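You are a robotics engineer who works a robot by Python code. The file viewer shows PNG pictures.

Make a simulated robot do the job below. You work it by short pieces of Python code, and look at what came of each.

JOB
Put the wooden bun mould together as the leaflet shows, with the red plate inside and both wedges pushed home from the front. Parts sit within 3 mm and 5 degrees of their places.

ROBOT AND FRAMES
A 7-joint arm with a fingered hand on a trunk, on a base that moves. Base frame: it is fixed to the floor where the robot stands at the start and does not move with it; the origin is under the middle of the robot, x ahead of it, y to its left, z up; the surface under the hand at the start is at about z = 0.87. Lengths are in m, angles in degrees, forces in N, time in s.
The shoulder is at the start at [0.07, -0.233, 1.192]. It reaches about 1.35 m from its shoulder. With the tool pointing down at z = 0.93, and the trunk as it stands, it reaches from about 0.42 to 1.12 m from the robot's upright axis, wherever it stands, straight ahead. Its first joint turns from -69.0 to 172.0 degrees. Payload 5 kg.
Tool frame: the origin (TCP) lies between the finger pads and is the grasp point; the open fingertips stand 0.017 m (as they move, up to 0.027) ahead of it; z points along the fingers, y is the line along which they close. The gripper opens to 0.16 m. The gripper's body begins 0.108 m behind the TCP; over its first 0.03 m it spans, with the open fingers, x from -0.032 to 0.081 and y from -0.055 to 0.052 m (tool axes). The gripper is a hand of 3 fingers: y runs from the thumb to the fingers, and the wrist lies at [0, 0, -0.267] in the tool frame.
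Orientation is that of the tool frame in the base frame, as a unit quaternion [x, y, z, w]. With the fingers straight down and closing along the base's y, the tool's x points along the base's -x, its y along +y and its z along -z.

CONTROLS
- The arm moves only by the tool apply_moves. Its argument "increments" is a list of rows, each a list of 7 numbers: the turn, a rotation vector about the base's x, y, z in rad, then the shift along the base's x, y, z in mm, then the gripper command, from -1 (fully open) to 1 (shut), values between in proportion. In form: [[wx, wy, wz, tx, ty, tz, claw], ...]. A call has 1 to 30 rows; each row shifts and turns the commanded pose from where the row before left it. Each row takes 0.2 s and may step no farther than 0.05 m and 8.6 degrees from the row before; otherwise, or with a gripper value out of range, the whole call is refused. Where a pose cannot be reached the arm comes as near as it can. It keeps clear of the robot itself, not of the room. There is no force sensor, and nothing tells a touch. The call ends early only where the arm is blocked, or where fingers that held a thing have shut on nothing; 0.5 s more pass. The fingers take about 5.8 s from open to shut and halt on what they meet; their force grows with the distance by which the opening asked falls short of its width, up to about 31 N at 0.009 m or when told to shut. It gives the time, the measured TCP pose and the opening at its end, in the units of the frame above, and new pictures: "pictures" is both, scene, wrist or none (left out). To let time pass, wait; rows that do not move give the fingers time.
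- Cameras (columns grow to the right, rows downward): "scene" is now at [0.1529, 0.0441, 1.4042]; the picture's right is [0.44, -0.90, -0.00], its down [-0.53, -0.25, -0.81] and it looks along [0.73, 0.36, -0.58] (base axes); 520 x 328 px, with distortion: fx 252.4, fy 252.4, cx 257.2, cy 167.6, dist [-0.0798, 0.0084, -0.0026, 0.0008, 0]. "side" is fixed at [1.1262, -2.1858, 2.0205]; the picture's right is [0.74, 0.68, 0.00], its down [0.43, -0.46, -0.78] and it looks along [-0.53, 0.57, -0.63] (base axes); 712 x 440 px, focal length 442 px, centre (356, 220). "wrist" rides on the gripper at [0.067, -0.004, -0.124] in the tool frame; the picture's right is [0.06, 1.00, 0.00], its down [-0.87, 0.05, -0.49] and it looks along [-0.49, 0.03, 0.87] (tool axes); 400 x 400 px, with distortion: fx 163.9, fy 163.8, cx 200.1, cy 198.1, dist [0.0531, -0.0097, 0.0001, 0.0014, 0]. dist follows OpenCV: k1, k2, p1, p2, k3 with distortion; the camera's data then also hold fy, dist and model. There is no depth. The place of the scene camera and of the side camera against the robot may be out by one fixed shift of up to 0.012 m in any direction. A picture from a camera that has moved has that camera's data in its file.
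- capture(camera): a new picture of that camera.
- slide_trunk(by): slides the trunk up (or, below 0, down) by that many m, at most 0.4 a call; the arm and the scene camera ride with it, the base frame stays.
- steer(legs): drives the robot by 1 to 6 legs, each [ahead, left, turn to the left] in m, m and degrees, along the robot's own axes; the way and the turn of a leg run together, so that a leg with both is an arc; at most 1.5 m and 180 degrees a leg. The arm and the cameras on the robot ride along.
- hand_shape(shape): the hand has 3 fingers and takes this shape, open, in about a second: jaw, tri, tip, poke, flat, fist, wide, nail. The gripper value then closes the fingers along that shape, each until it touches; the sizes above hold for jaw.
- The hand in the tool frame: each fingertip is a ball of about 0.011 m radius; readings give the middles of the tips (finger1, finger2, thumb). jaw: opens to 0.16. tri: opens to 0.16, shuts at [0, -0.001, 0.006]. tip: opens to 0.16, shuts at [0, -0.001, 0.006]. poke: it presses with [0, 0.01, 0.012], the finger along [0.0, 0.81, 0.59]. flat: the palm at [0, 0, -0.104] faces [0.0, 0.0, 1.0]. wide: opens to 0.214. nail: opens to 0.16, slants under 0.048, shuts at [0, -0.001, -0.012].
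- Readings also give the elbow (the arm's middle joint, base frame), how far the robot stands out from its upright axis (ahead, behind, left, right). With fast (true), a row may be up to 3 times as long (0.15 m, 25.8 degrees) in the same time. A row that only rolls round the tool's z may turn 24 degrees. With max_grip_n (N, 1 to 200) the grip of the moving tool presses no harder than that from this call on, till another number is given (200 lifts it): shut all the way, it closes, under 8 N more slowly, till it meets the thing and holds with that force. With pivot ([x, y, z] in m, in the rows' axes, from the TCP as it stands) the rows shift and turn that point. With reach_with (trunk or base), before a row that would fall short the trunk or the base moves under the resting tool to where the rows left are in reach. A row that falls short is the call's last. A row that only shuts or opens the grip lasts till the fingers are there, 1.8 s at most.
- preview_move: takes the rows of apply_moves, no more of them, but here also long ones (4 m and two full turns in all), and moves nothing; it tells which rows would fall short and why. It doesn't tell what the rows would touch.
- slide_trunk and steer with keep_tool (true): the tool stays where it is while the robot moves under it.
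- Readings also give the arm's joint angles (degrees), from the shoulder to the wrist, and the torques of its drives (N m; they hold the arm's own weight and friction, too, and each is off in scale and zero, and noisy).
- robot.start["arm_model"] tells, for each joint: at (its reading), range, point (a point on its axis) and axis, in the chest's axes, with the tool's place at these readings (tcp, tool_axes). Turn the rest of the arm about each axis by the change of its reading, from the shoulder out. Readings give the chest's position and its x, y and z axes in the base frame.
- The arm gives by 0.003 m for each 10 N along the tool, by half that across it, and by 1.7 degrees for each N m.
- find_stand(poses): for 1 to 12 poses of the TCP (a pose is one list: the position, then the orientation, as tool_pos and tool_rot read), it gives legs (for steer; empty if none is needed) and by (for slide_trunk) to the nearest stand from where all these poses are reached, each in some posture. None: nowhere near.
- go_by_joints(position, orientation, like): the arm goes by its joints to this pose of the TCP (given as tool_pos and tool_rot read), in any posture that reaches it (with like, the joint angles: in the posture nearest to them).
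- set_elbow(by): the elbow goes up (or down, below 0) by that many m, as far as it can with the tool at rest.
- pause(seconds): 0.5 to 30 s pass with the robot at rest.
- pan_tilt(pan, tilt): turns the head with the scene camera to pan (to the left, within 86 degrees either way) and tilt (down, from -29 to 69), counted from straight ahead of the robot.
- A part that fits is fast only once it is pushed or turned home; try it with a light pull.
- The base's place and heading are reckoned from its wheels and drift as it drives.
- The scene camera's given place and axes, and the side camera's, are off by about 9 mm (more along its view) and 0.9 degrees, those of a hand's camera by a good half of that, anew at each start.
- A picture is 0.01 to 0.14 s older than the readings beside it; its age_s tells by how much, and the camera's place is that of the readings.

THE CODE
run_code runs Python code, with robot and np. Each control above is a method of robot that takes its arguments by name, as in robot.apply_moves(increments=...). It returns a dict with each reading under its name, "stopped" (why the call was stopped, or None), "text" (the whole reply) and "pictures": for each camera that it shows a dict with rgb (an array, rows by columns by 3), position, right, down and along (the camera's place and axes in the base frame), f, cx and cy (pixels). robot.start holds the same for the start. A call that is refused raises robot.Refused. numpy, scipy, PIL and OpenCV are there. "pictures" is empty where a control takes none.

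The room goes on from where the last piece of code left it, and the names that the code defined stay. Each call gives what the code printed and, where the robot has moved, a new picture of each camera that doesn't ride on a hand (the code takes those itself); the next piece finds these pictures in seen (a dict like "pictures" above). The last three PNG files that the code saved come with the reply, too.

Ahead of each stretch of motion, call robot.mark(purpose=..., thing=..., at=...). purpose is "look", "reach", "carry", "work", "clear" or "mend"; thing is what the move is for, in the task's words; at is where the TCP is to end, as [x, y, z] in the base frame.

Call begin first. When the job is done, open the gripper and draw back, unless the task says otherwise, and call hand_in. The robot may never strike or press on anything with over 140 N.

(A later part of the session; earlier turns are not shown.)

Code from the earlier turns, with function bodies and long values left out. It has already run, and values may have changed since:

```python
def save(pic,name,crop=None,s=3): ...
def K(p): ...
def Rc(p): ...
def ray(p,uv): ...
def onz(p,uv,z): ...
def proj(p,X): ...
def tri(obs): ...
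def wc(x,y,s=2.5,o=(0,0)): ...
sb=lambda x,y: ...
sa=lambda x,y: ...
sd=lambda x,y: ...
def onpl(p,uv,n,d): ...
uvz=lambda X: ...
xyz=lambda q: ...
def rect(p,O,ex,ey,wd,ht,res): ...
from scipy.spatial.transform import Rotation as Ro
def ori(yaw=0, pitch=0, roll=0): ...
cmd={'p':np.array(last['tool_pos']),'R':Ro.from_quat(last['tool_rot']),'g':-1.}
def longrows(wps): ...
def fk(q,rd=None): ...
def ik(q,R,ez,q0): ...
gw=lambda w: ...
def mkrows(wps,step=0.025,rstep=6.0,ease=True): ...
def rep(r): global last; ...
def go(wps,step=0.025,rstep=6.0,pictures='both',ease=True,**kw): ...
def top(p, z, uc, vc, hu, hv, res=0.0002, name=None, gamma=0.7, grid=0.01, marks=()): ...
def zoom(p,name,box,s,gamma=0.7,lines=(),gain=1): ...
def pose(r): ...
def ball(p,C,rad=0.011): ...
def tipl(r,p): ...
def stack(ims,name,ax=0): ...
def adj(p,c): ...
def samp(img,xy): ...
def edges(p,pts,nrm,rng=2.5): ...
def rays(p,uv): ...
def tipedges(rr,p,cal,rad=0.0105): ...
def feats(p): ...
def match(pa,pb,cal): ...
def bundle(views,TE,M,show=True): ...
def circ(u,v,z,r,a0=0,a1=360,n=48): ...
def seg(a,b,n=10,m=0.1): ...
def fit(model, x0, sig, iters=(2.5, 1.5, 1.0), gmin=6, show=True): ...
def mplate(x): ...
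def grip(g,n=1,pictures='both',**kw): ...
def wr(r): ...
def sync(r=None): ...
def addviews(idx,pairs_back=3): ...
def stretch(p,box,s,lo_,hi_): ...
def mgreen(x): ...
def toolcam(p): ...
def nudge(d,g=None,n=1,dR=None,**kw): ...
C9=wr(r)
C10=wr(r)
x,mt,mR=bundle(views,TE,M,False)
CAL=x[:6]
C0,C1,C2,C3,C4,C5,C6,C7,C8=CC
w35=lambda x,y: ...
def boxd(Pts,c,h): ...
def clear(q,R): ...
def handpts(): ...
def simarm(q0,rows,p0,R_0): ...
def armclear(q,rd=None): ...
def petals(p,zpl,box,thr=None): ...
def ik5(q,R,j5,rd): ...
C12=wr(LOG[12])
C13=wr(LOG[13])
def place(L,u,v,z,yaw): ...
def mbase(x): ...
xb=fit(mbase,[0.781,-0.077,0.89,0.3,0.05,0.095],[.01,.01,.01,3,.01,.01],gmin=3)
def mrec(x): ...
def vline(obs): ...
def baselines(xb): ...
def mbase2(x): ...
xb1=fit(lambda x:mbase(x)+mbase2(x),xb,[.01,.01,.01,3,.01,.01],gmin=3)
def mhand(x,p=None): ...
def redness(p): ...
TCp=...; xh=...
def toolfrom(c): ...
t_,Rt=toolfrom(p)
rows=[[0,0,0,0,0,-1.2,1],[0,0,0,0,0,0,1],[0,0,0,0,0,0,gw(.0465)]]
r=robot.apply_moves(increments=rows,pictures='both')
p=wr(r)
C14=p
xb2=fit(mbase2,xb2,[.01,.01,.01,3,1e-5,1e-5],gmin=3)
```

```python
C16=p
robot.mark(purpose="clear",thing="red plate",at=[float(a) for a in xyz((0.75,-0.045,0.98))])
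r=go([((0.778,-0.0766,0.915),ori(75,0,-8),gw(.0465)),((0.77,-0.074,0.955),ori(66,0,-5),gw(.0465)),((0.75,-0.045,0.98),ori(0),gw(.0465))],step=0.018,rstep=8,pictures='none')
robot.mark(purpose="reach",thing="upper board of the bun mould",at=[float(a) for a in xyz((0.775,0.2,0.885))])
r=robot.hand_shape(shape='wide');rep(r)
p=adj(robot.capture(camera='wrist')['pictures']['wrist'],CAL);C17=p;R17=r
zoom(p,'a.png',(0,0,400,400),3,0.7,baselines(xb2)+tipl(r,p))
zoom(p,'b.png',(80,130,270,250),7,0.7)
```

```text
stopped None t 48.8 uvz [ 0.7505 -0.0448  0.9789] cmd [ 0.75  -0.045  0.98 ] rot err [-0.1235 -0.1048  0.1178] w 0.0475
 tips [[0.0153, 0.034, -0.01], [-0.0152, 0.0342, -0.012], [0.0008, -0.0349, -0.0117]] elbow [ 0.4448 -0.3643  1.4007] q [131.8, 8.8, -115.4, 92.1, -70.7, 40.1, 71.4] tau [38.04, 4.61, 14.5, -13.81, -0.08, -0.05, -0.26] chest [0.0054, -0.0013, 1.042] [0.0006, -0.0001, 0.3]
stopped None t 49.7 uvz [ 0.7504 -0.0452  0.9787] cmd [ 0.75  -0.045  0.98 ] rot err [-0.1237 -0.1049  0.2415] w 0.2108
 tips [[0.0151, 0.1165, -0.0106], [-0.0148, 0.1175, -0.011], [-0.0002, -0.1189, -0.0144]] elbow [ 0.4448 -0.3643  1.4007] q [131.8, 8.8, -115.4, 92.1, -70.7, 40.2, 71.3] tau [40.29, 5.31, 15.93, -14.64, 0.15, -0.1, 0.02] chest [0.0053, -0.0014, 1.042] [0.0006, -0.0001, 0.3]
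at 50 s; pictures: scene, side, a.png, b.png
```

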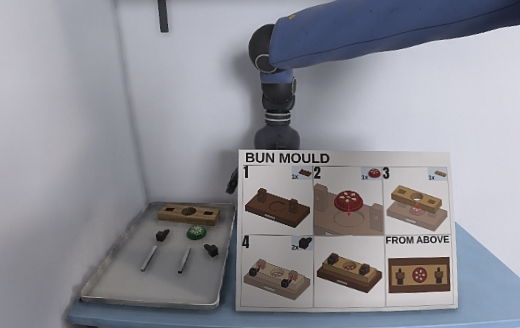

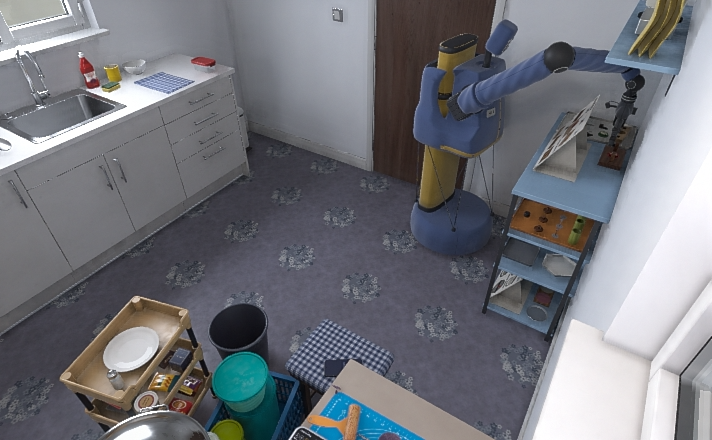

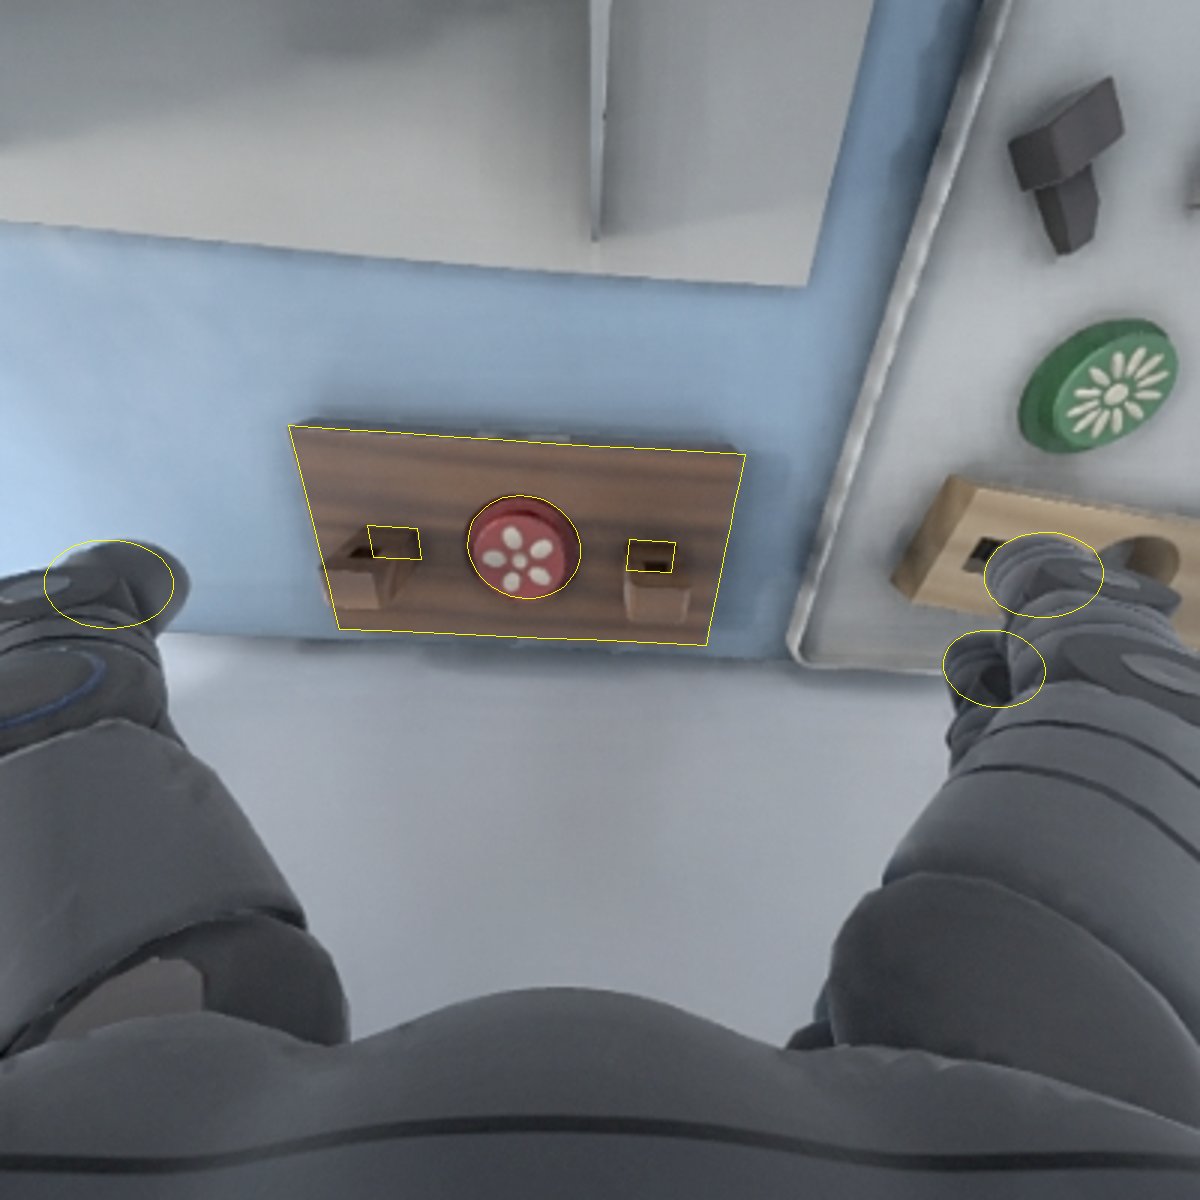

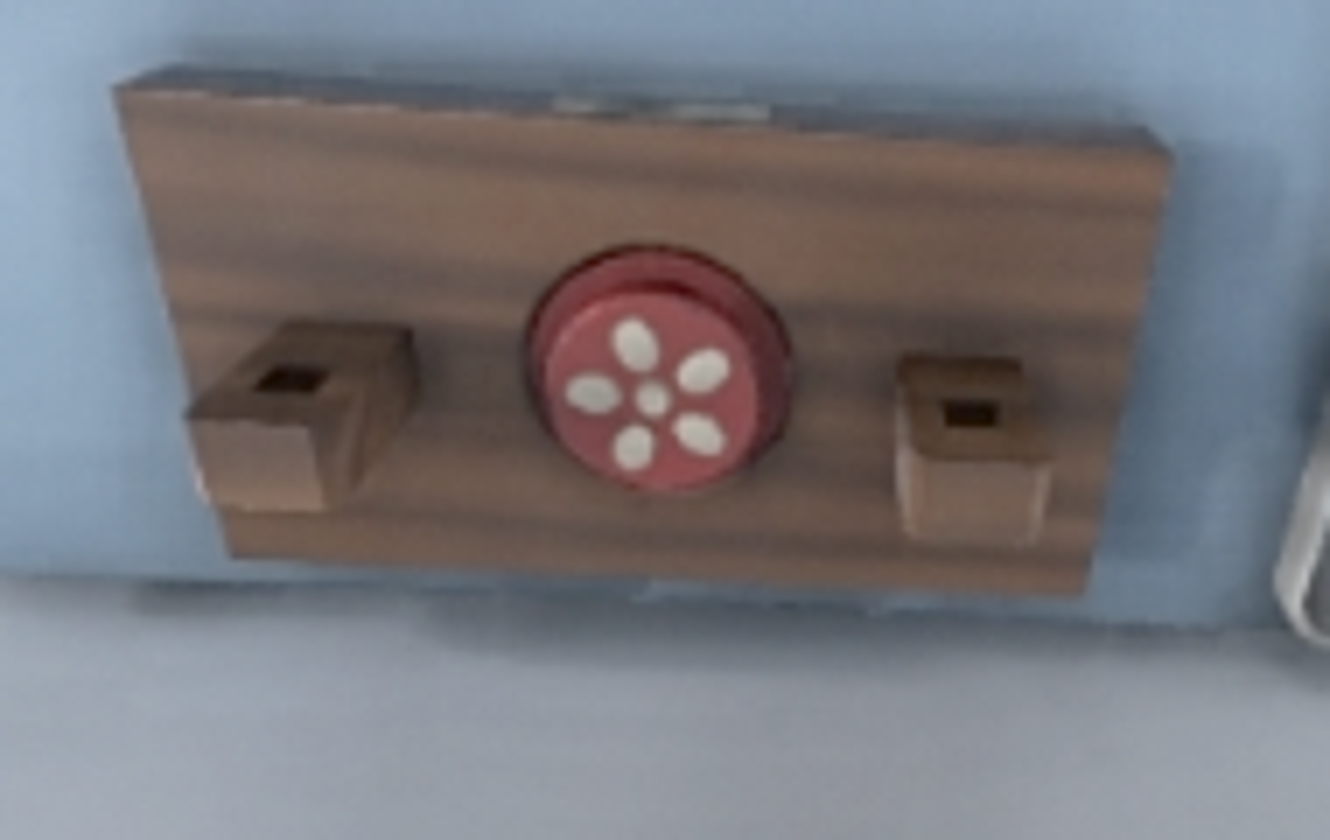

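```python
def rectsegs(a,b,v0=0,z=0,n=6,m=0.2,which='fblr'):
    S=dict(f=((-a,v0+b,z),(-a,v0-b,z)),b=((a,v0+b,z),(a,v0-b,z)),l=((a,v0+b,z),(-a,v0+b,z)),r=((a,v0-b,z),(-a,v0-b,z)))
    return [seg(*S[k],n,m) for k in which]
def mboard(x):
    u,v,z,yaw,a,b,sa_,sb_,sp,rh,h=x;o=[]
    o+=[(C1,L) for L in rectsegs(a,b,n=12,m=.1)]
    o+=[(C12,L) for L in rectsegs(a,b,n=12,m=.1)]
    o+=[(C13,L) for L in rectsegs(a,b,n=12,m=.1)]
    for c in (C1,C12,C13):
        o+=[(c,L) for s in(-sp,sp) for L in rectsegs(sa_,sb_,s)]+[(c,circ(0,0,0,rh,n=24))]
    o+=[(c,L) for c in (C1,C12) for L in rectsegs(a,b,z=-h,n=12,which='f')]
    return [(p,place(L,u,v,z,yaw)) for p,L in o]
xd=fit(mboard,[0.777,0.2,0.894,-6.5,.028,.085,.009,.012,.06,.022,.021],[.01,.01,.01,3]+[.005]*7,iters=(3,2,1.2,1),gmin=4)
zoom(C12,'a.png',(140,215,290,300),8,0.7,[(L,(255,255,0)) for p,L in mboard(xd) if p is C12])
print('tray left rim',uvz(onz(C2,wc(900,520),0.889)),uvz(onz(C1,wc(752,440),0.889)),uvz(onz(C1,wc(785,320),0.889)),uvz(tri([(C1,wc(783,310)),(C2,wc(989,232))])[0]),uvz(tri([(C1,wc(397,293)),(C2,wc(321,358))])[0]))
print('right rim',uvz(onz(C17,wc(820,530,3),0.889)),uvz(onz(C12,wc(364,740,3),0.889)))
```

```text
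fit [ 0.7759  0.2015  0.8961 -7.07    0.0287  0.0863  0.0085  0.0124  0.0604  0.0218  0.021 ] 
 sd [0.0001 0.0001 0.0001 0.0968 0.0001 0.0001 0.0001 0.0001 0.0001 0.0001 0.0003] rms px 0.36057960807971123 [12, 12, 12, 11, 12, 12, 12, 12, 12, 11, 11, 12, 6, 6, 6, 6, 6, 6, 6, 6, 24, 6, 6, 4, 6, 6, 6, 6, 6, 24, 6, 6, 6, 6, 6, 6, 6, 6, 24, 12, 12]
tray left rim [0.6035 0.3419 0.889 ] [0.5695 0.3482 0.889 ] [0.4828 0.3376 0.889 ] [0.4768 0.3339 0.8888] [0.4809 0.0707 0.8751]
right rim [0.7629 0.0621 0.889 ] [0.7651 0.0704 0.889 ]
at 50 s; pictures: a.png
```

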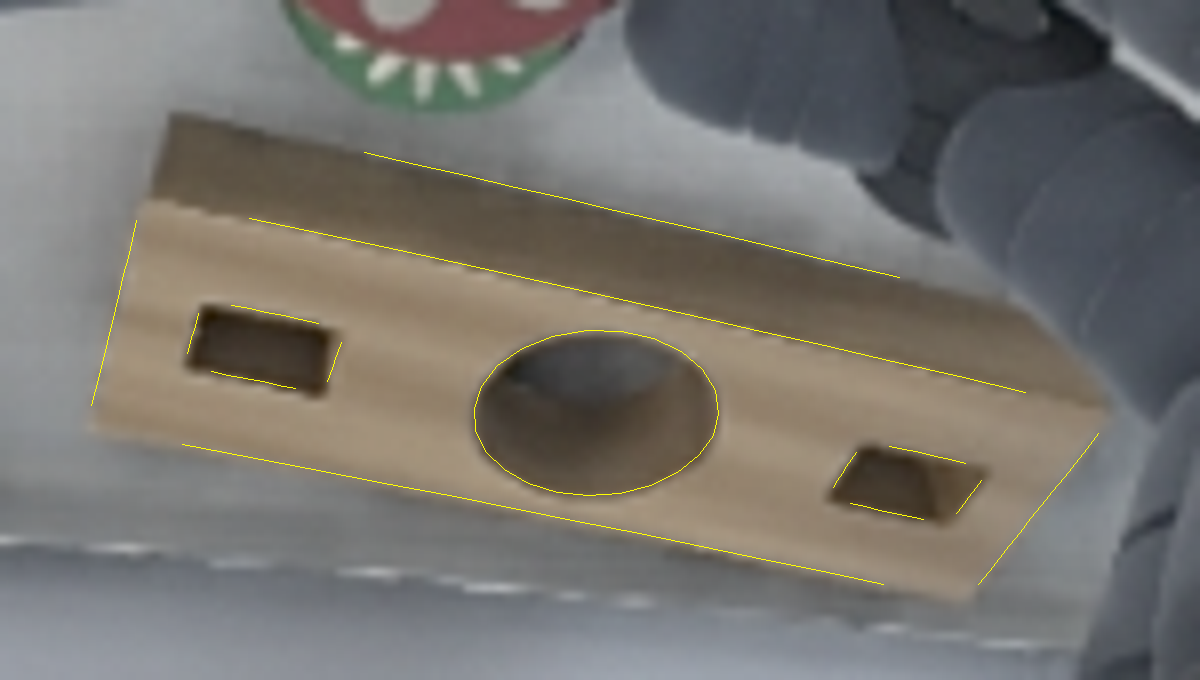

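```python
gW=lambda w: float(np.clip(1-2*w/0.214,-1,1))
r=go([((0.765,0.09,0.975),ori(-4),gW(.186)),((0.775,0.19,0.95),ori(-7),gW(.186)),((0.776,0.2005,0.92),ori(-7),gW(.186))],step=0.028,max_grip_n=15)
p=wr(r);C18=p
def mboard1(p,dims=None,which='fb'):
    a,b,sa_,sb_,sp,rh,h=xd[4:] if dims is None else dims
    def m(x):
        o=[seg((s*a,-.065,0),(s*a,.065,0),20,0) for s in(-1,1)]+[L for s in(-sp,sp) for L in rectsegs(sa_,sb_,s)]+[circ(0,0,0,rh,n=24)]
        return [(p,place(L,*x[:4])) for L in o]
    return m
x1=fit(mboard1(p),xd[:4],[.01,.01,.01,3],gmin=4)
print(uvz(toolfrom(p)[0]),armclear(r['joint angles']))
zoom(p,'a.png',(0,100,400,300),3.5,0.7,[(L,(255,255,0)) for _,L in mboard1(p)(x1)]+tipl(r,p))
stretch(r['pictures']['scene'],(135,140,245,245),9,0,160).save('b.png')
```

```text
stopped None t 53.2 uvz [0.7757 0.2007 0.9196] cmd [0.776  0.2005 0.92  ] rot err [-0.3402  0.049   0.4642] w 0.1844
 tips [[0.015, 0.1024, -0.0006], [-0.0151, 0.1027, -0.0007], [0.0, -0.1048, -0.0037]] elbow [ 0.4918 -0.1392  1.3492] q [126.8, -14.5, -114.9, 72.6, -67.4, 43.7, 85.2] tau [39.87, 12.93, 14.2, -15.13, 0.0, -0.03, 0.07] chest [0.0043, -0.0006, 1.041] [0.0006, -0.0001, 0.3]
 log 17
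fit [ 0.7774  0.201   0.8954 -6.9683] 
 sd [0.0001 0.0001 0.0002 0.0833] rms px 0.35830064684360485 [19, 20, 6, 6, 6, 6, 6, 6, 6, 6, 23]
[0.7756 0.1996 0.9192] (0.108, 0.109)
at 53 s; pictures: scene, side, a.png, b.png
```

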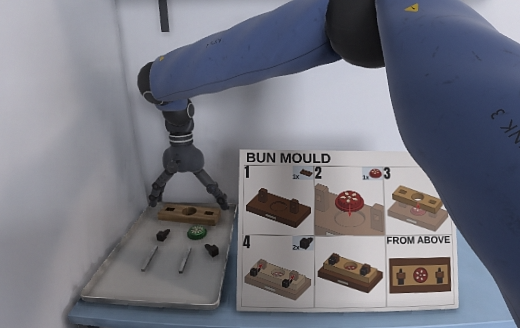

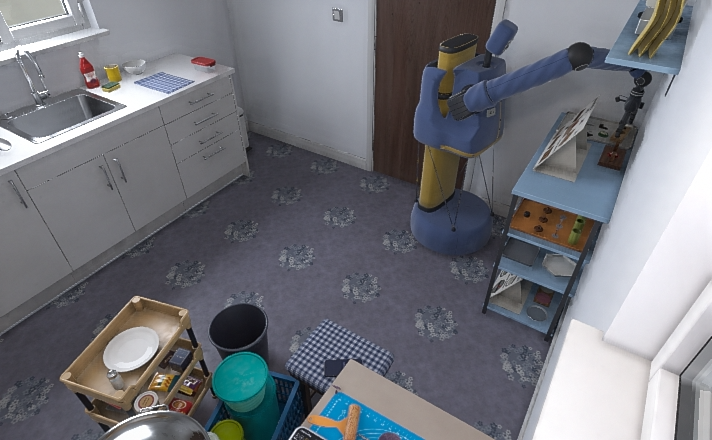

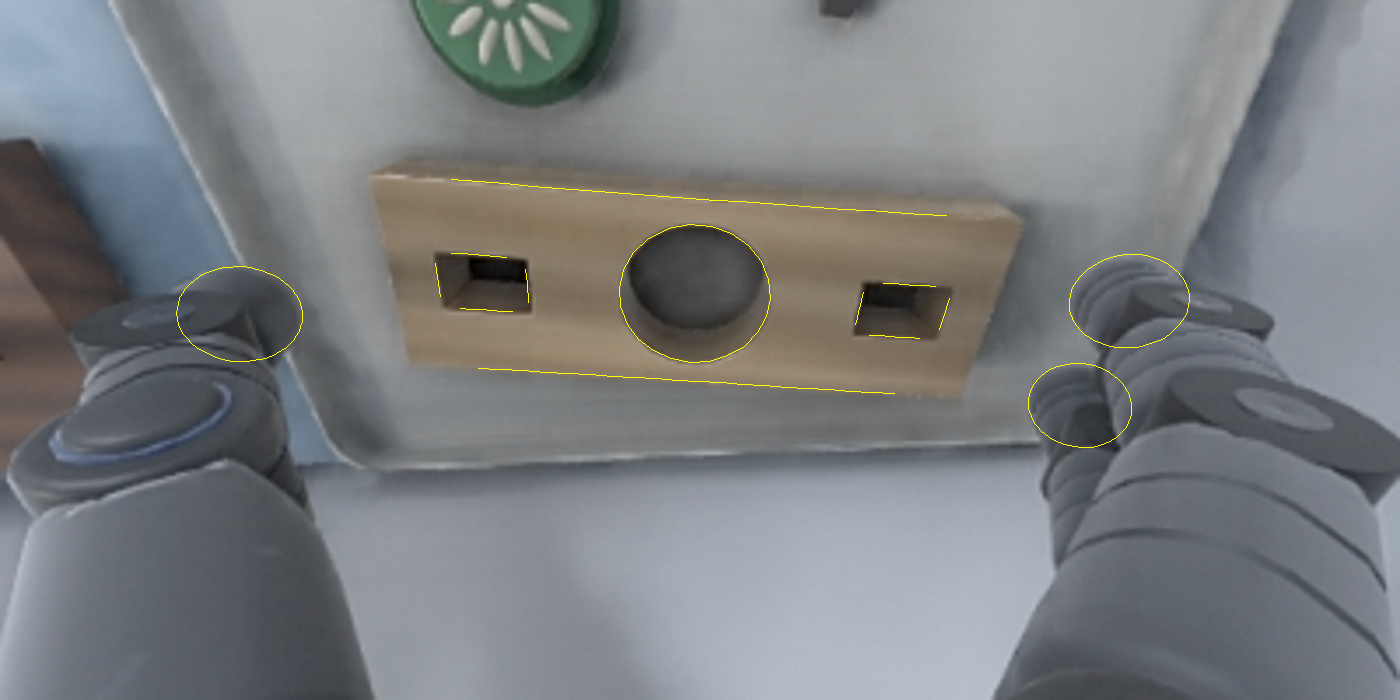

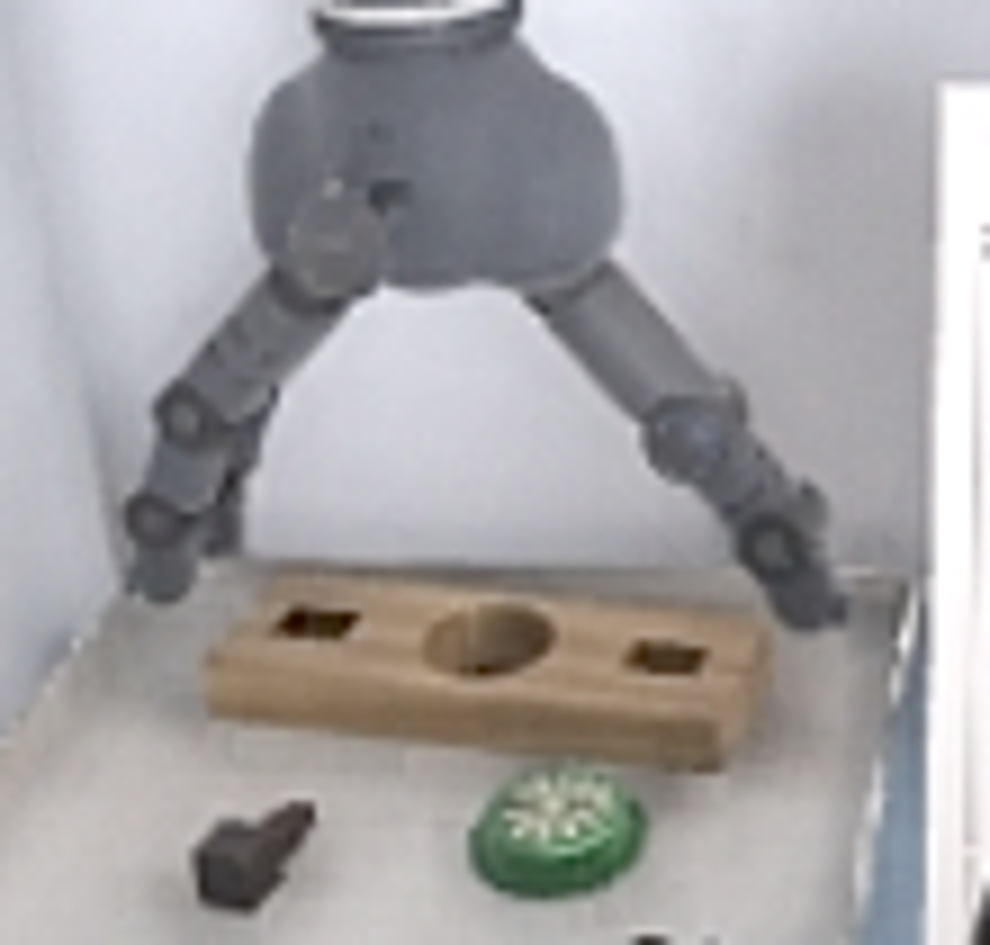

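```python
r=go([((0.7775,0.2015,0.889),ori(-7.3),gW(.186))],step=0.01,pictures='none')
r=grip(1,2,max_grip_n=15)
p=wr(r)
def inhand(p,x):
    t_,Rt=toolfrom(p);return (xyz(x[:3])-t_)@Rt
x1=fit(mboard1(p),x1,[.01,.01,.01,3],gmin=4);print(uvz(toolfrom(p)[0]),inhand(p,x1))
zoom(p,'a.png',(0,100,400,300),3.5,0.7,[(L,(255,255,0)) for _,L in mboard1(p)(x1)]+tipl(r,p))
```

```text
stopped None t 54.9 uvz [0.7762 0.2017 0.8872] cmd [0.7775 0.2015 0.889 ] rot err [-0.2101  0.1466  0.3061] w 0.1844
 tips [[0.015, 0.1024, -0.0006], [-0.0151, 0.1027, -0.0007], [0.0, -0.1048, -0.0037]] elbow [ 0.5037 -0.1401  1.3307] q [124.4, -14.7, -114.9, 73.1, -66.9, 41.2, 86.5] tau [40.33, 11.83, 14.94, -12.92, -0.02, -0.14, -0.13] chest [0.0045, -0.0004, 1.041] [0.0006, -0.0001, 0.3]
stopped None t 56.1 uvz [0.7768 0.2017 0.8883] cmd [0.7775 0.2015 0.889 ] rot err [0.0166 0.1134 0.1915] w 0.1731
 tips [[0.0152, 0.0958, 0.0033], [-0.0157, 0.0961, 0.0031], [-0.0009, -0.097, 0.0025]] elbow [ 0.5032 -0.1411  1.3302] q [124.4, -14.5, -114.8, 73.2, -66.8, 41.2, 86.5] tau [40.51, 10.91, 13.84, -13.44, -0.05, 0.3, -0.22] chest [0.0043, -0.0006, 1.041] [0.0006, -0.0001, 0.3]
 log 18
fit [ 0.7778  0.2005  0.8946 -7.0909] 
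 sd [0.0001 0.0001 0.0002 0.0743] rms px 0.4138950371969501 [18, 20, 6, 5, 5, 6, 6, 6, 6, 6, 24]
[0.7779 0.2017 0.8883] [ 0.     -0.0012 -0.0063]
at 56 s; pictures: scene, side, a.png
```

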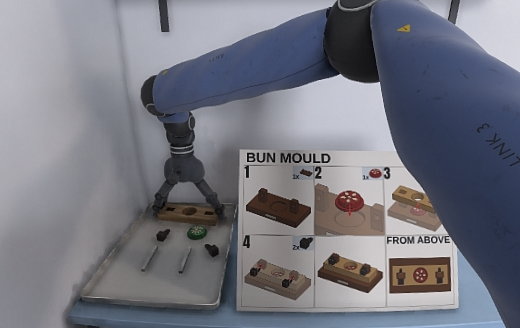

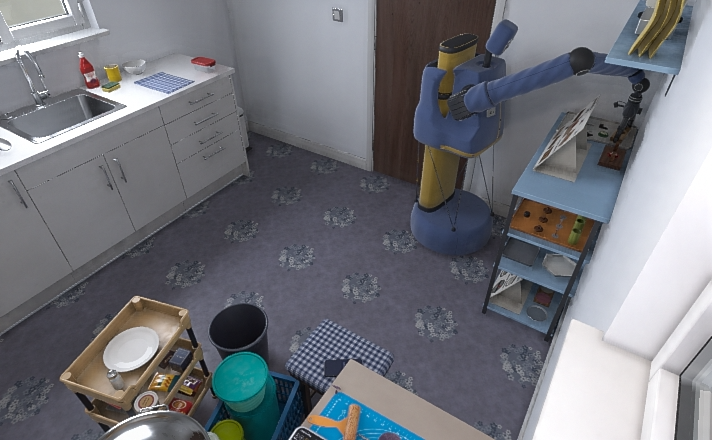

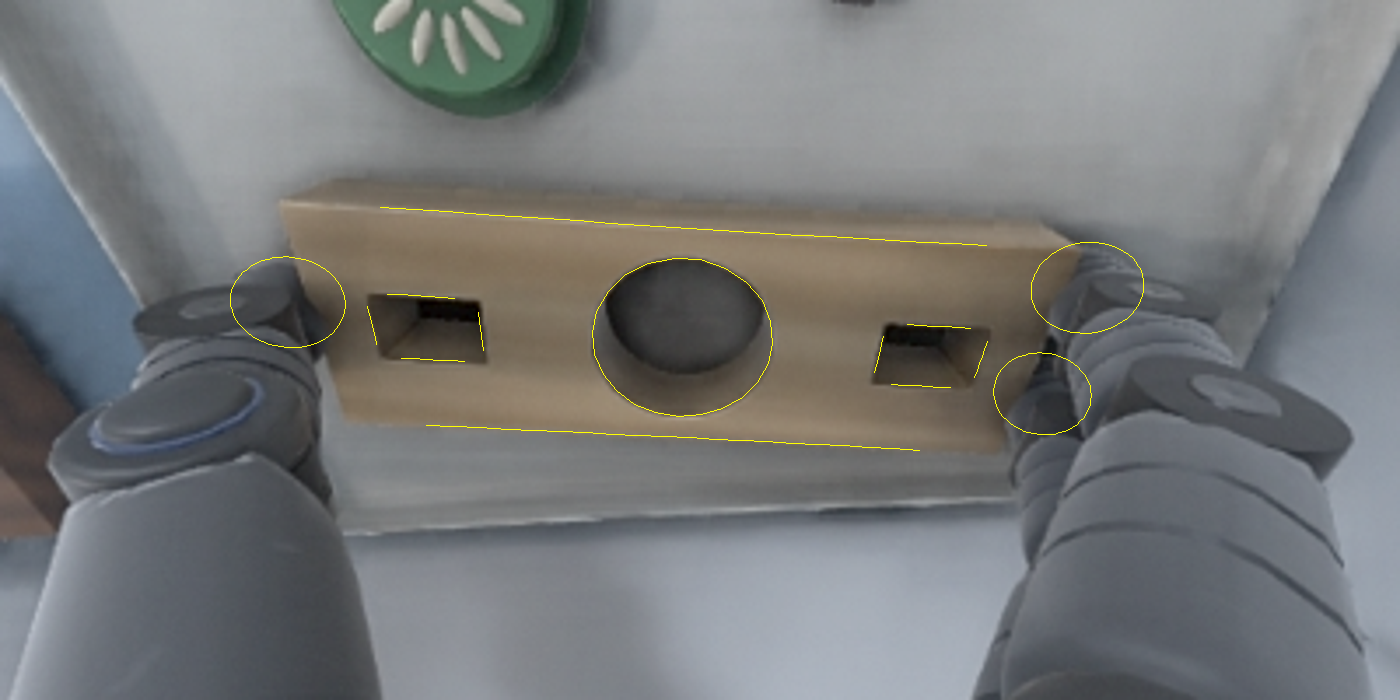

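```python
def mboard6(p,dims):
    a,b,sa_,sb_,sp,rh,h=dims
    def m(x):
        o=[seg((s*a,-.075,0),(s*a,.075,0),20,0) for s in(-1,1)]+[L for s in(-sp,sp) for L in rectsegs(sa_,sb_,s)]+[circ(0,0,0,rh,n=24)]
        Rr=Ro.from_euler('ZYX',x[3:6],degrees=True)
        return [(p,Rr.apply(L)+x[:3]) for L in o]
    return m
def handcam(p):
    # camera as if the tool stood at the origin with ori(0)
    q=dict(p);Rt=ori().as_matrix();q['position']=Rt@(mt+mR@CAL[:3]);Rn=Rt@mR@Ro.from_rotvec(CAL[3:]).as_matrix();q['right'],q['down'],q['along']=Rn.T;return q
pg=handcam(p)
xx=fit(lambda x:mboard6(pg,[x[6],.086,x[7],x[8],.06,x[9],.022])(x),[0,-.001,.0063,0,0,0,.0287,.0088,.0122,.022],[.005]*3+[2]*3+[.002]*4,gmin=4)
BD=[xx[6],.086,xx[7],xx[8],.06,xx[9],.022]
robot.mark(purpose="carry",thing="upper board of the bun mould",at=[float(a) for a in xyz((0.7805,-0.075,0.909))])
r=go([((0.7775,0.2015,0.905),ori(-7.3),1)],step=0.005)
p=wr(r)
xi=fit(mboard6(handcam(p),BD),xx[:6],[.005]*3+[3]*3,gmin=4)
zoom(handcam(p),'a.png',(0,100,400,300),3.5,0.7,[(L,(255,255,0)) for _,L in mboard6(p,BD)(xi)])
```

```text
fit [ 0.     -0.0012  0.0065 -0.0215  1.1646 -0.0452  0.0291  0.0088  0.0127  0.0221] 
 sd [0.0001 0.0001 0.0002 0.1238 0.7089 0.1993 0.0002 0.0001 0.0001 0.0001] rms px 0.2635160089174265 [19, 20, 6, 6, 6, 6, 6, 6, 6, 6, 24]
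stopped None t 57.6 uvz [0.7779 0.2022 0.9047] cmd [0.7775 0.2015 0.905 ] rot err [-0.0967  0.13    0.1915] w 0.172
 tips [[0.0152, 0.0958, 0.0033], [-0.0157, 0.0961, 0.0031], [-0.0009, -0.097, 0.0025]] elbow [ 0.4986 -0.1424  1.3377] q [125.4, -14.6, -114.6, 72.5, -67.7, 42.3, 85.7] tau [40.55, 12.77, 14.5, -14.5, -0.06, 0.12, -0.31] chest [0.0045, -0.0004, 1.041] [0.0006, -0.0001, 0.3]
 log 19
fit [ 0.0001 -0.0011  0.0062 -0.0633  1.0116 -0.0628] 
 sd [0.0001 0.0001 0.0002 0.1303 0.2844 0.2143] rms px 0.3308854767531697 [18, 20, 6, 6, 6, 6, 6, 6, 6, 6, 24]
at 58 s; pictures: scene, side, a.png
```

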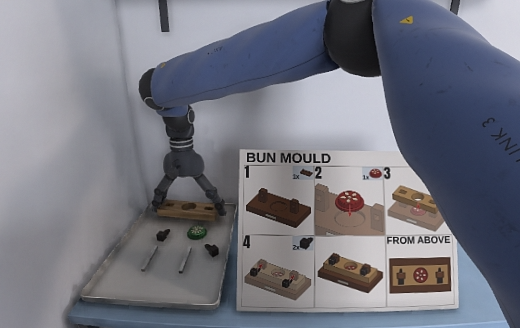

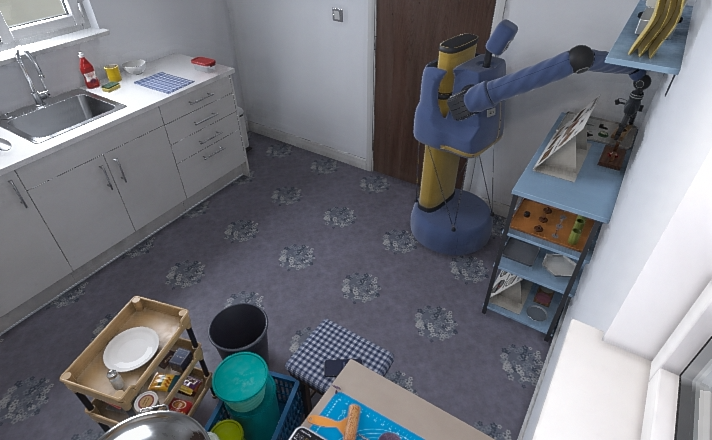

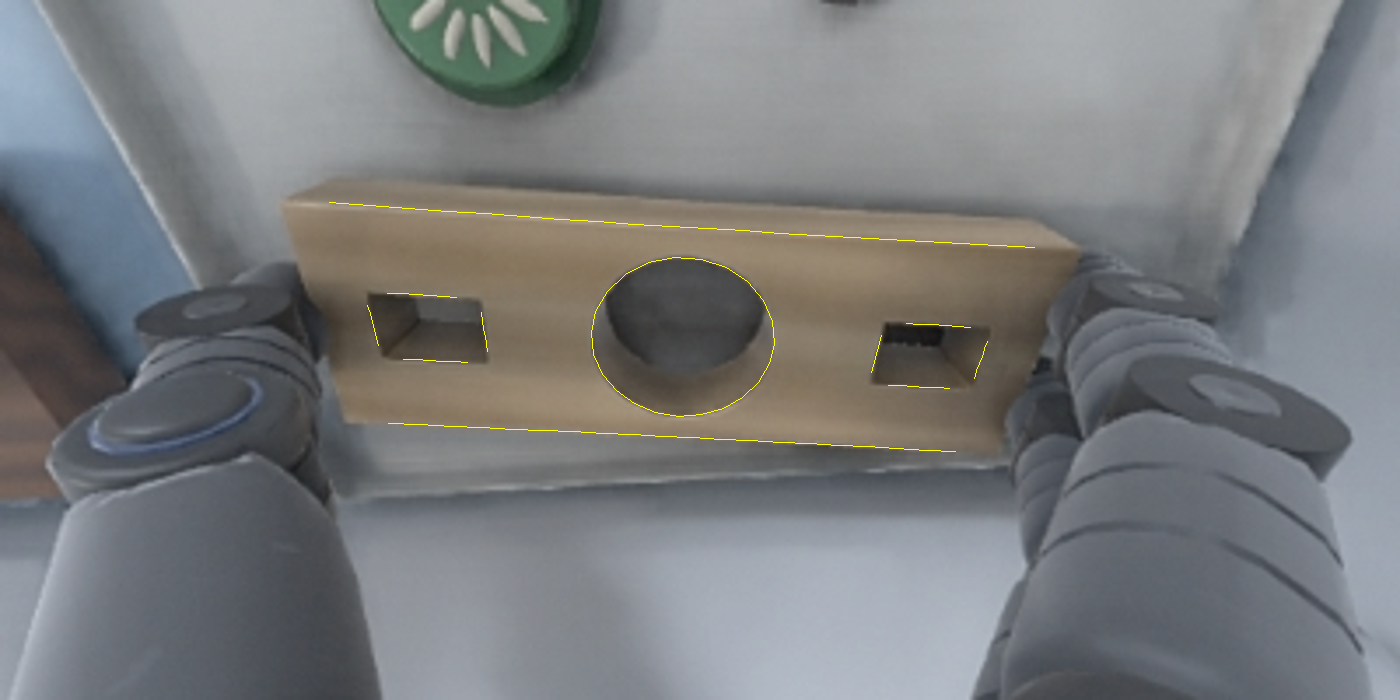

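```python
for a,b,c in [((506,378),(343,140),(311,427)),((386,476),(97,185),(327,508))]:
    X,e=tri([(C13,wc(*a,7,(30,0))),(C16,wc(*b,9,(140,130))),(C17,wc(*c,7,(80,130)))]);print(uvz(X),e)
zp=uvz(X)[2];assert zp<0.946
r=go([((0.778,0.195,0.94),ori(-5),1),((0.78,0.14,0.972),ori(-1),1),((0.7805,0.0,0.974),ori(0.4),1),((0.7805,-0.0745,0.968),ori(0.4),1)],step=0.02)
p=wr(r)
xi=fit(mboard6(handcam(p),BD),xi,[.005]*3+[3]*3,gmin=4)
zoom(p,'a.png',(0,100,400,300),3.5,0.7,baselines(xb1))
```

```text
[ 0.7727 -0.1265  0.9383] [array([-0.8,  0.6]), array([0.7, 0. ]), array([-0.2, -0.3])]
[ 0.7884 -0.1263  0.9379] [array([-1. ,  0.2]), array([0.7, 0.1]), array([-0. , -0.3])]
stopped None t 62.4 uvz [ 0.7803 -0.0741  0.9668] cmd [ 0.7805 -0.0745  0.968 ] rot err [ 0.      0.     -0.0442] w 0.172
 tips [[0.0152, 0.0958, 0.0033], [-0.0157, 0.0961, 0.0031], [-0.0009, -0.097, 0.0025]] elbow [ 0.4394 -0.3557  1.4107] q [133.1, 8.0, -122.2, 89.4, -65.8, 42.5, 68.6] tau [42.18, 5.32, 15.05, -14.57, -0.11, -0.2, -0.26] chest [0.0049, -0.0022, 1.0411] [0.0006, -0.0001, 0.3]
 log 20
fit [-0.     -0.0013  0.0062  0.1835  0.846   0.1949] 
 sd [0.0001 0.0001 0.0002 0.1386 0.2703 0.2201] rms px 0.281571441122534 [17, 20, 6, 6, 6, 6, 6, 6, 6, 6, 24]
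at 62 s; pictures: scene, side, a.png
```

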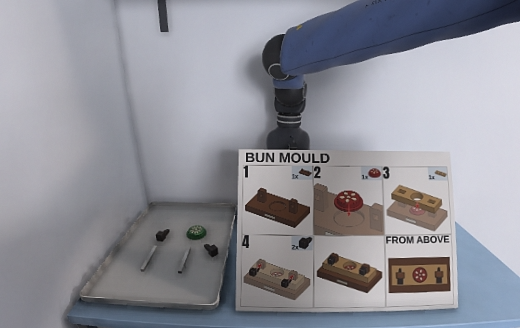

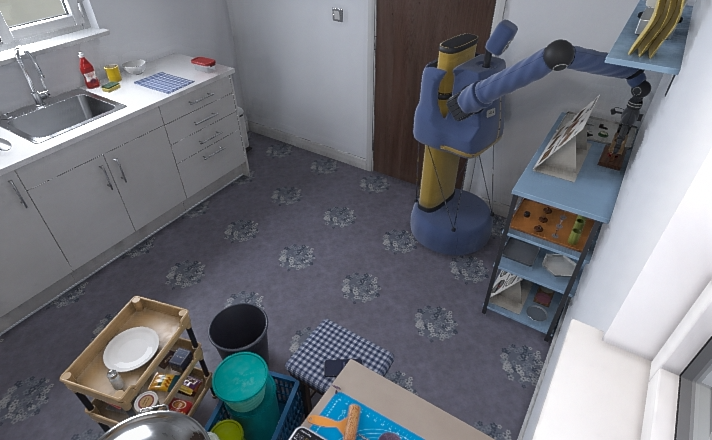

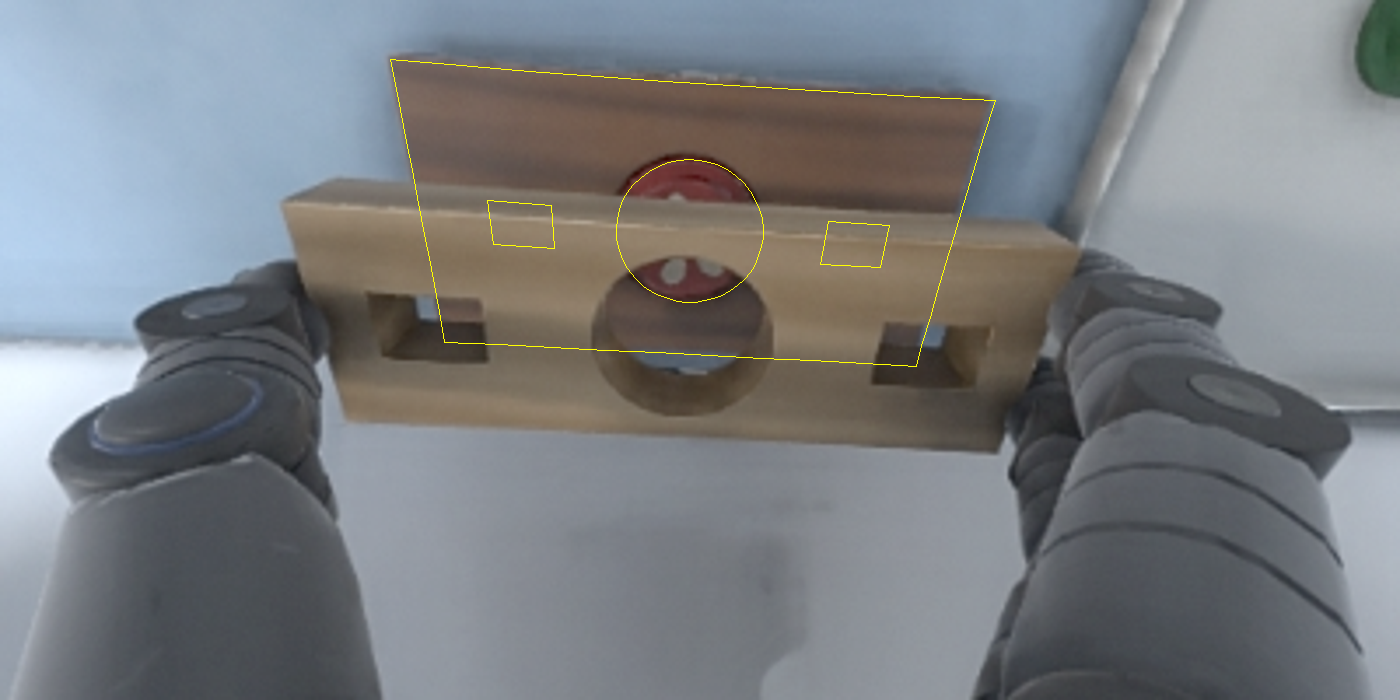

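```python
def mbase3(p,back=True,sides=-0.02):
    def m(x):
        a,b=.05,.095
        o=[seg((-a,b,0),(-a,.025,0),14),seg((-a,-.025,0),(-a,-b,0),14),seg((-a,b,0),(sides,b,0),10,.15),seg((-a,-b,0),(sides,-b,0),10,.15)]
        if back: o+=[seg((a,.02,0),(a,-.022,0),8)]
        return [(p,place(L,*x[:4])) for L in o]
    return m
ph=handcam(p);q=uvz(toolfrom(p)[0]);print(q)
xr=fit(mbase3(ph),[*(xb1[:3]-q),0],[.005,.005,.005,3],gmin=4)
print('base - board',xr[:4]-xi[:4])
print(uvz(onz(ph,wc(690,154,3.5,(0,100)),xr[2])))
zoom(ph,'a.png',(95,105,300,220),7,0.7,baselines([*xr,.05,.095]))
def mb17(x):
    a,b=x[4:6];o=[seg((-a,b,0),(-a,.025,0),14),seg((-a,-.025,0),(-a,-b,0),14),seg((-a,b,0),(a,b,0),14),seg((-a,-b,0),(0,-b,0),10),seg((a,b,0),(a,-b,0),24)]
    return [(C17,place(L,*x[:4])) for L in o]
x17=fit(mb17,xb1,[.005,.005,.005,3,.003,1e-5],gmin=4)
def mposts(x):
    o=[L for s in(-x[4],x[4]) for L in rectsegs(x[5],x[6],s,which='fb')]+rectsegs(x[5],x[6],-x[4],which='l')+rectsegs(x[5],x[6],x[4],which='l')
    return [(C17,place(L,*x[:4])) for L in o]
xpo=fit(mposts,[x17[0],x17[1],x17[2]+.045,x17[3],.06,.008,.009],[.003,.003,1e-5,2,1e-5,.002,.002],iters=(1.2,1),gmin=2)
zoom(C17,'b.png',(80,130,270,250),7,0.7,[(L,(255,255,0)) for _,L in mposts(xpo)+mb17(x17)])
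```

```text
[ 0.7803 -0.0743  0.9667]
fit [-0.0012 -0.0018 -0.0745  0.5355] 
 sd [0.0001 0.0001 0.0002 0.1137] rms px 0.33359561448052577 [14, 13, 10, 10, 8]
base - board [-0.0012 -0.0006 -0.0807  0.352 ]
[-0.0283 -0.0022 -0.0745]
fit [ 0.7808 -0.076   0.8932  0.668   0.0498  0.0946] 
 sd [0.0002 0.0001 0.0003 0.092  0.0001 0.    ] rms px 0.24349312883630436 [14, 14, 14, 10, 24]
fit [ 0.7807 -0.0759  0.9382  0.4427  0.06    0.0081  0.0091] 
 sd [0.0001 0.0017 0.     0.1222 0.     0.0001 0.0017] rms px 0.19522137692615893 [6, 6, 6, 6, 6, 2]
at 62 s; pictures: a.png, b.png
```

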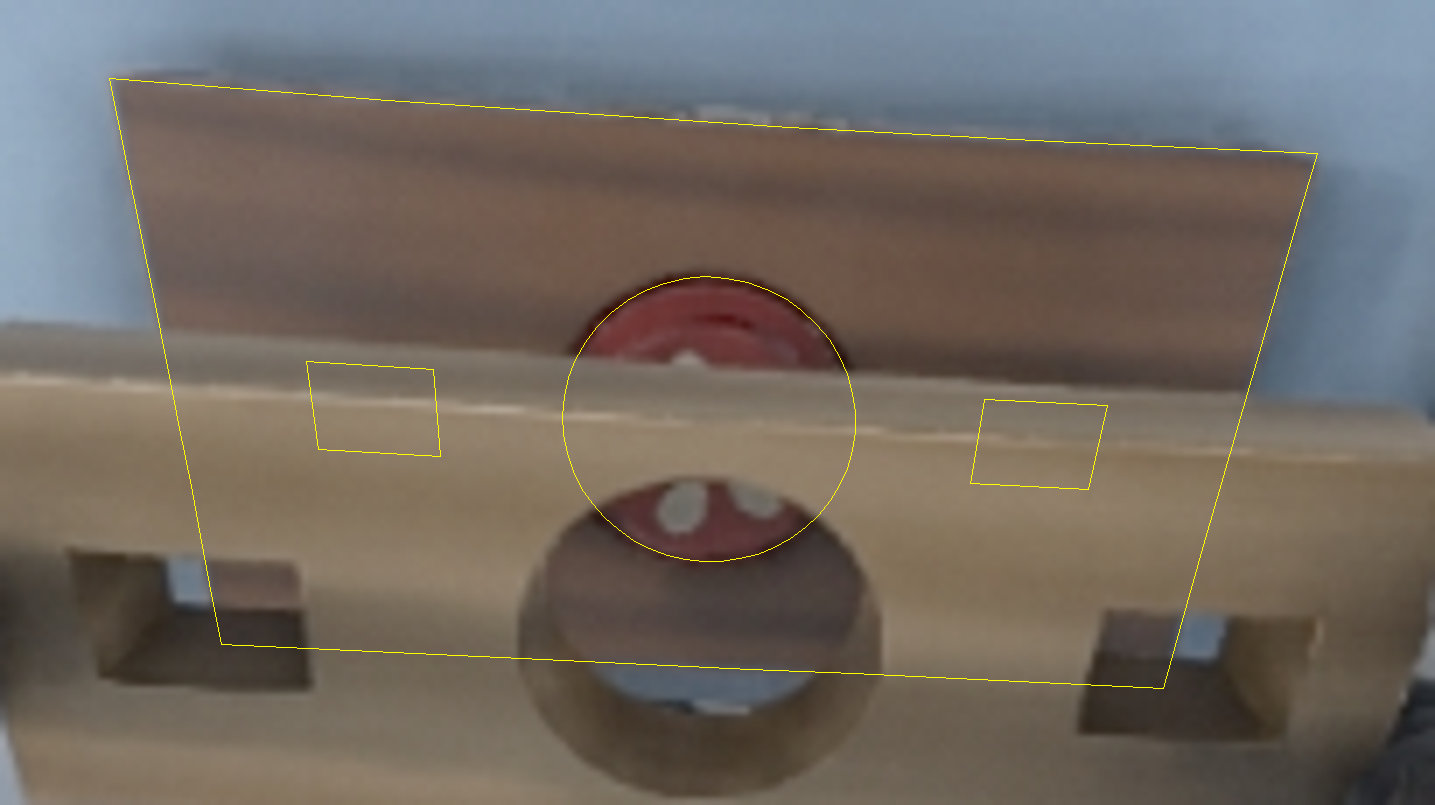

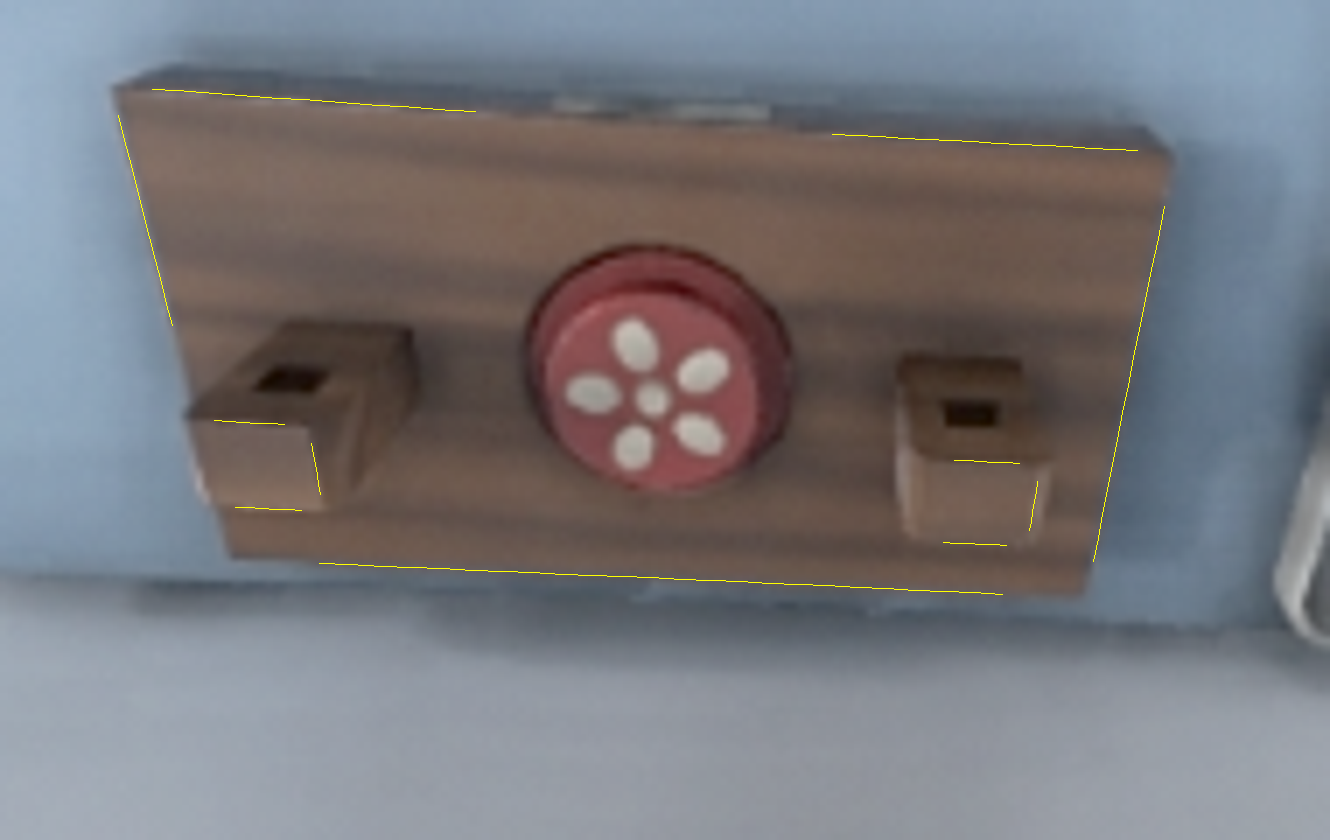

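```python
r=nudge((-0.0009,-0.0006,-0.0115),n=3,dR=(0,0,0.2))
def chk(r,guess):
    global xi
    p=wr(r);ph=handcam(p)
    xi=fit(mboard6(ph,BD),xi,[.005]*3+[3]*3,iters=(1.2,1),gmin=4)
    xr=fit(mbase3(ph,False,-0.018),guess,[.005,.005,.005,3],gmin=4)
    print('base - board',xr[:4]-xi[:4]);return ph,xr
ph,xr=chk(r,xr+[.0009,.0006,.0115,-.2])
def postlines(x,h=.045,a=.008,b=.009):
    return [(place(np.array([(a,s+b,h),(a,s-b,h),(-a,s-b,h),(-a,s+b,h),(a,s+b,h)]),*x[:4]),(0,255,255)) for s in(-.06,.06)]
zoom(ph,'a.png',(95,105,300,220),7,0.7,postlines(xr))
stack([stretch(ph,b,14,0,130) for b in ((98,175,146,212),(242,180,290,217))],'b.png',1)
```

```text
stopped None t 63.4 uvz [ 0.7791 -0.0751  0.9561] cmd [ 0.7796 -0.0751  0.9565] rot err [0.123  0.1055 0.3266] w 0.172
 tips [[0.0152, 0.0958, 0.0033], [-0.0157, 0.0961, 0.0031], [-0.0009, -0.097, 0.0025]] elbow [ 0.4452 -0.3629  1.4049] q [132.4, 8.4, -122.0, 90.3, -65.4, 41.4, 68.8] tau [40.48, 5.38, 16.52, -14.71, 0.17, 0.07, 0.06] chest [0.0049, -0.0024, 1.0411] [0.0006, -0.0001, 0.3]
 log 21
fit [ 0.     -0.0013  0.006   0.1304  0.698   0.1258] 
 sd [0.0001 0.0001 0.0002 0.1366 0.269  0.2197] rms px 0.22399388529077832 [17, 20, 6, 6, 6, 5, 6, 6, 5, 6, 24]
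fit [ 0.001  -0.0011 -0.0634 -0.0743] 
 sd [0.0001 0.0001 0.0002 0.1071] rms px 0.371750785228695 [14, 12, 10, 10]
base - board [ 0.001   0.0002 -0.0694 -0.2047]
at 63 s; pictures: scene, side, a.png, b.png
```

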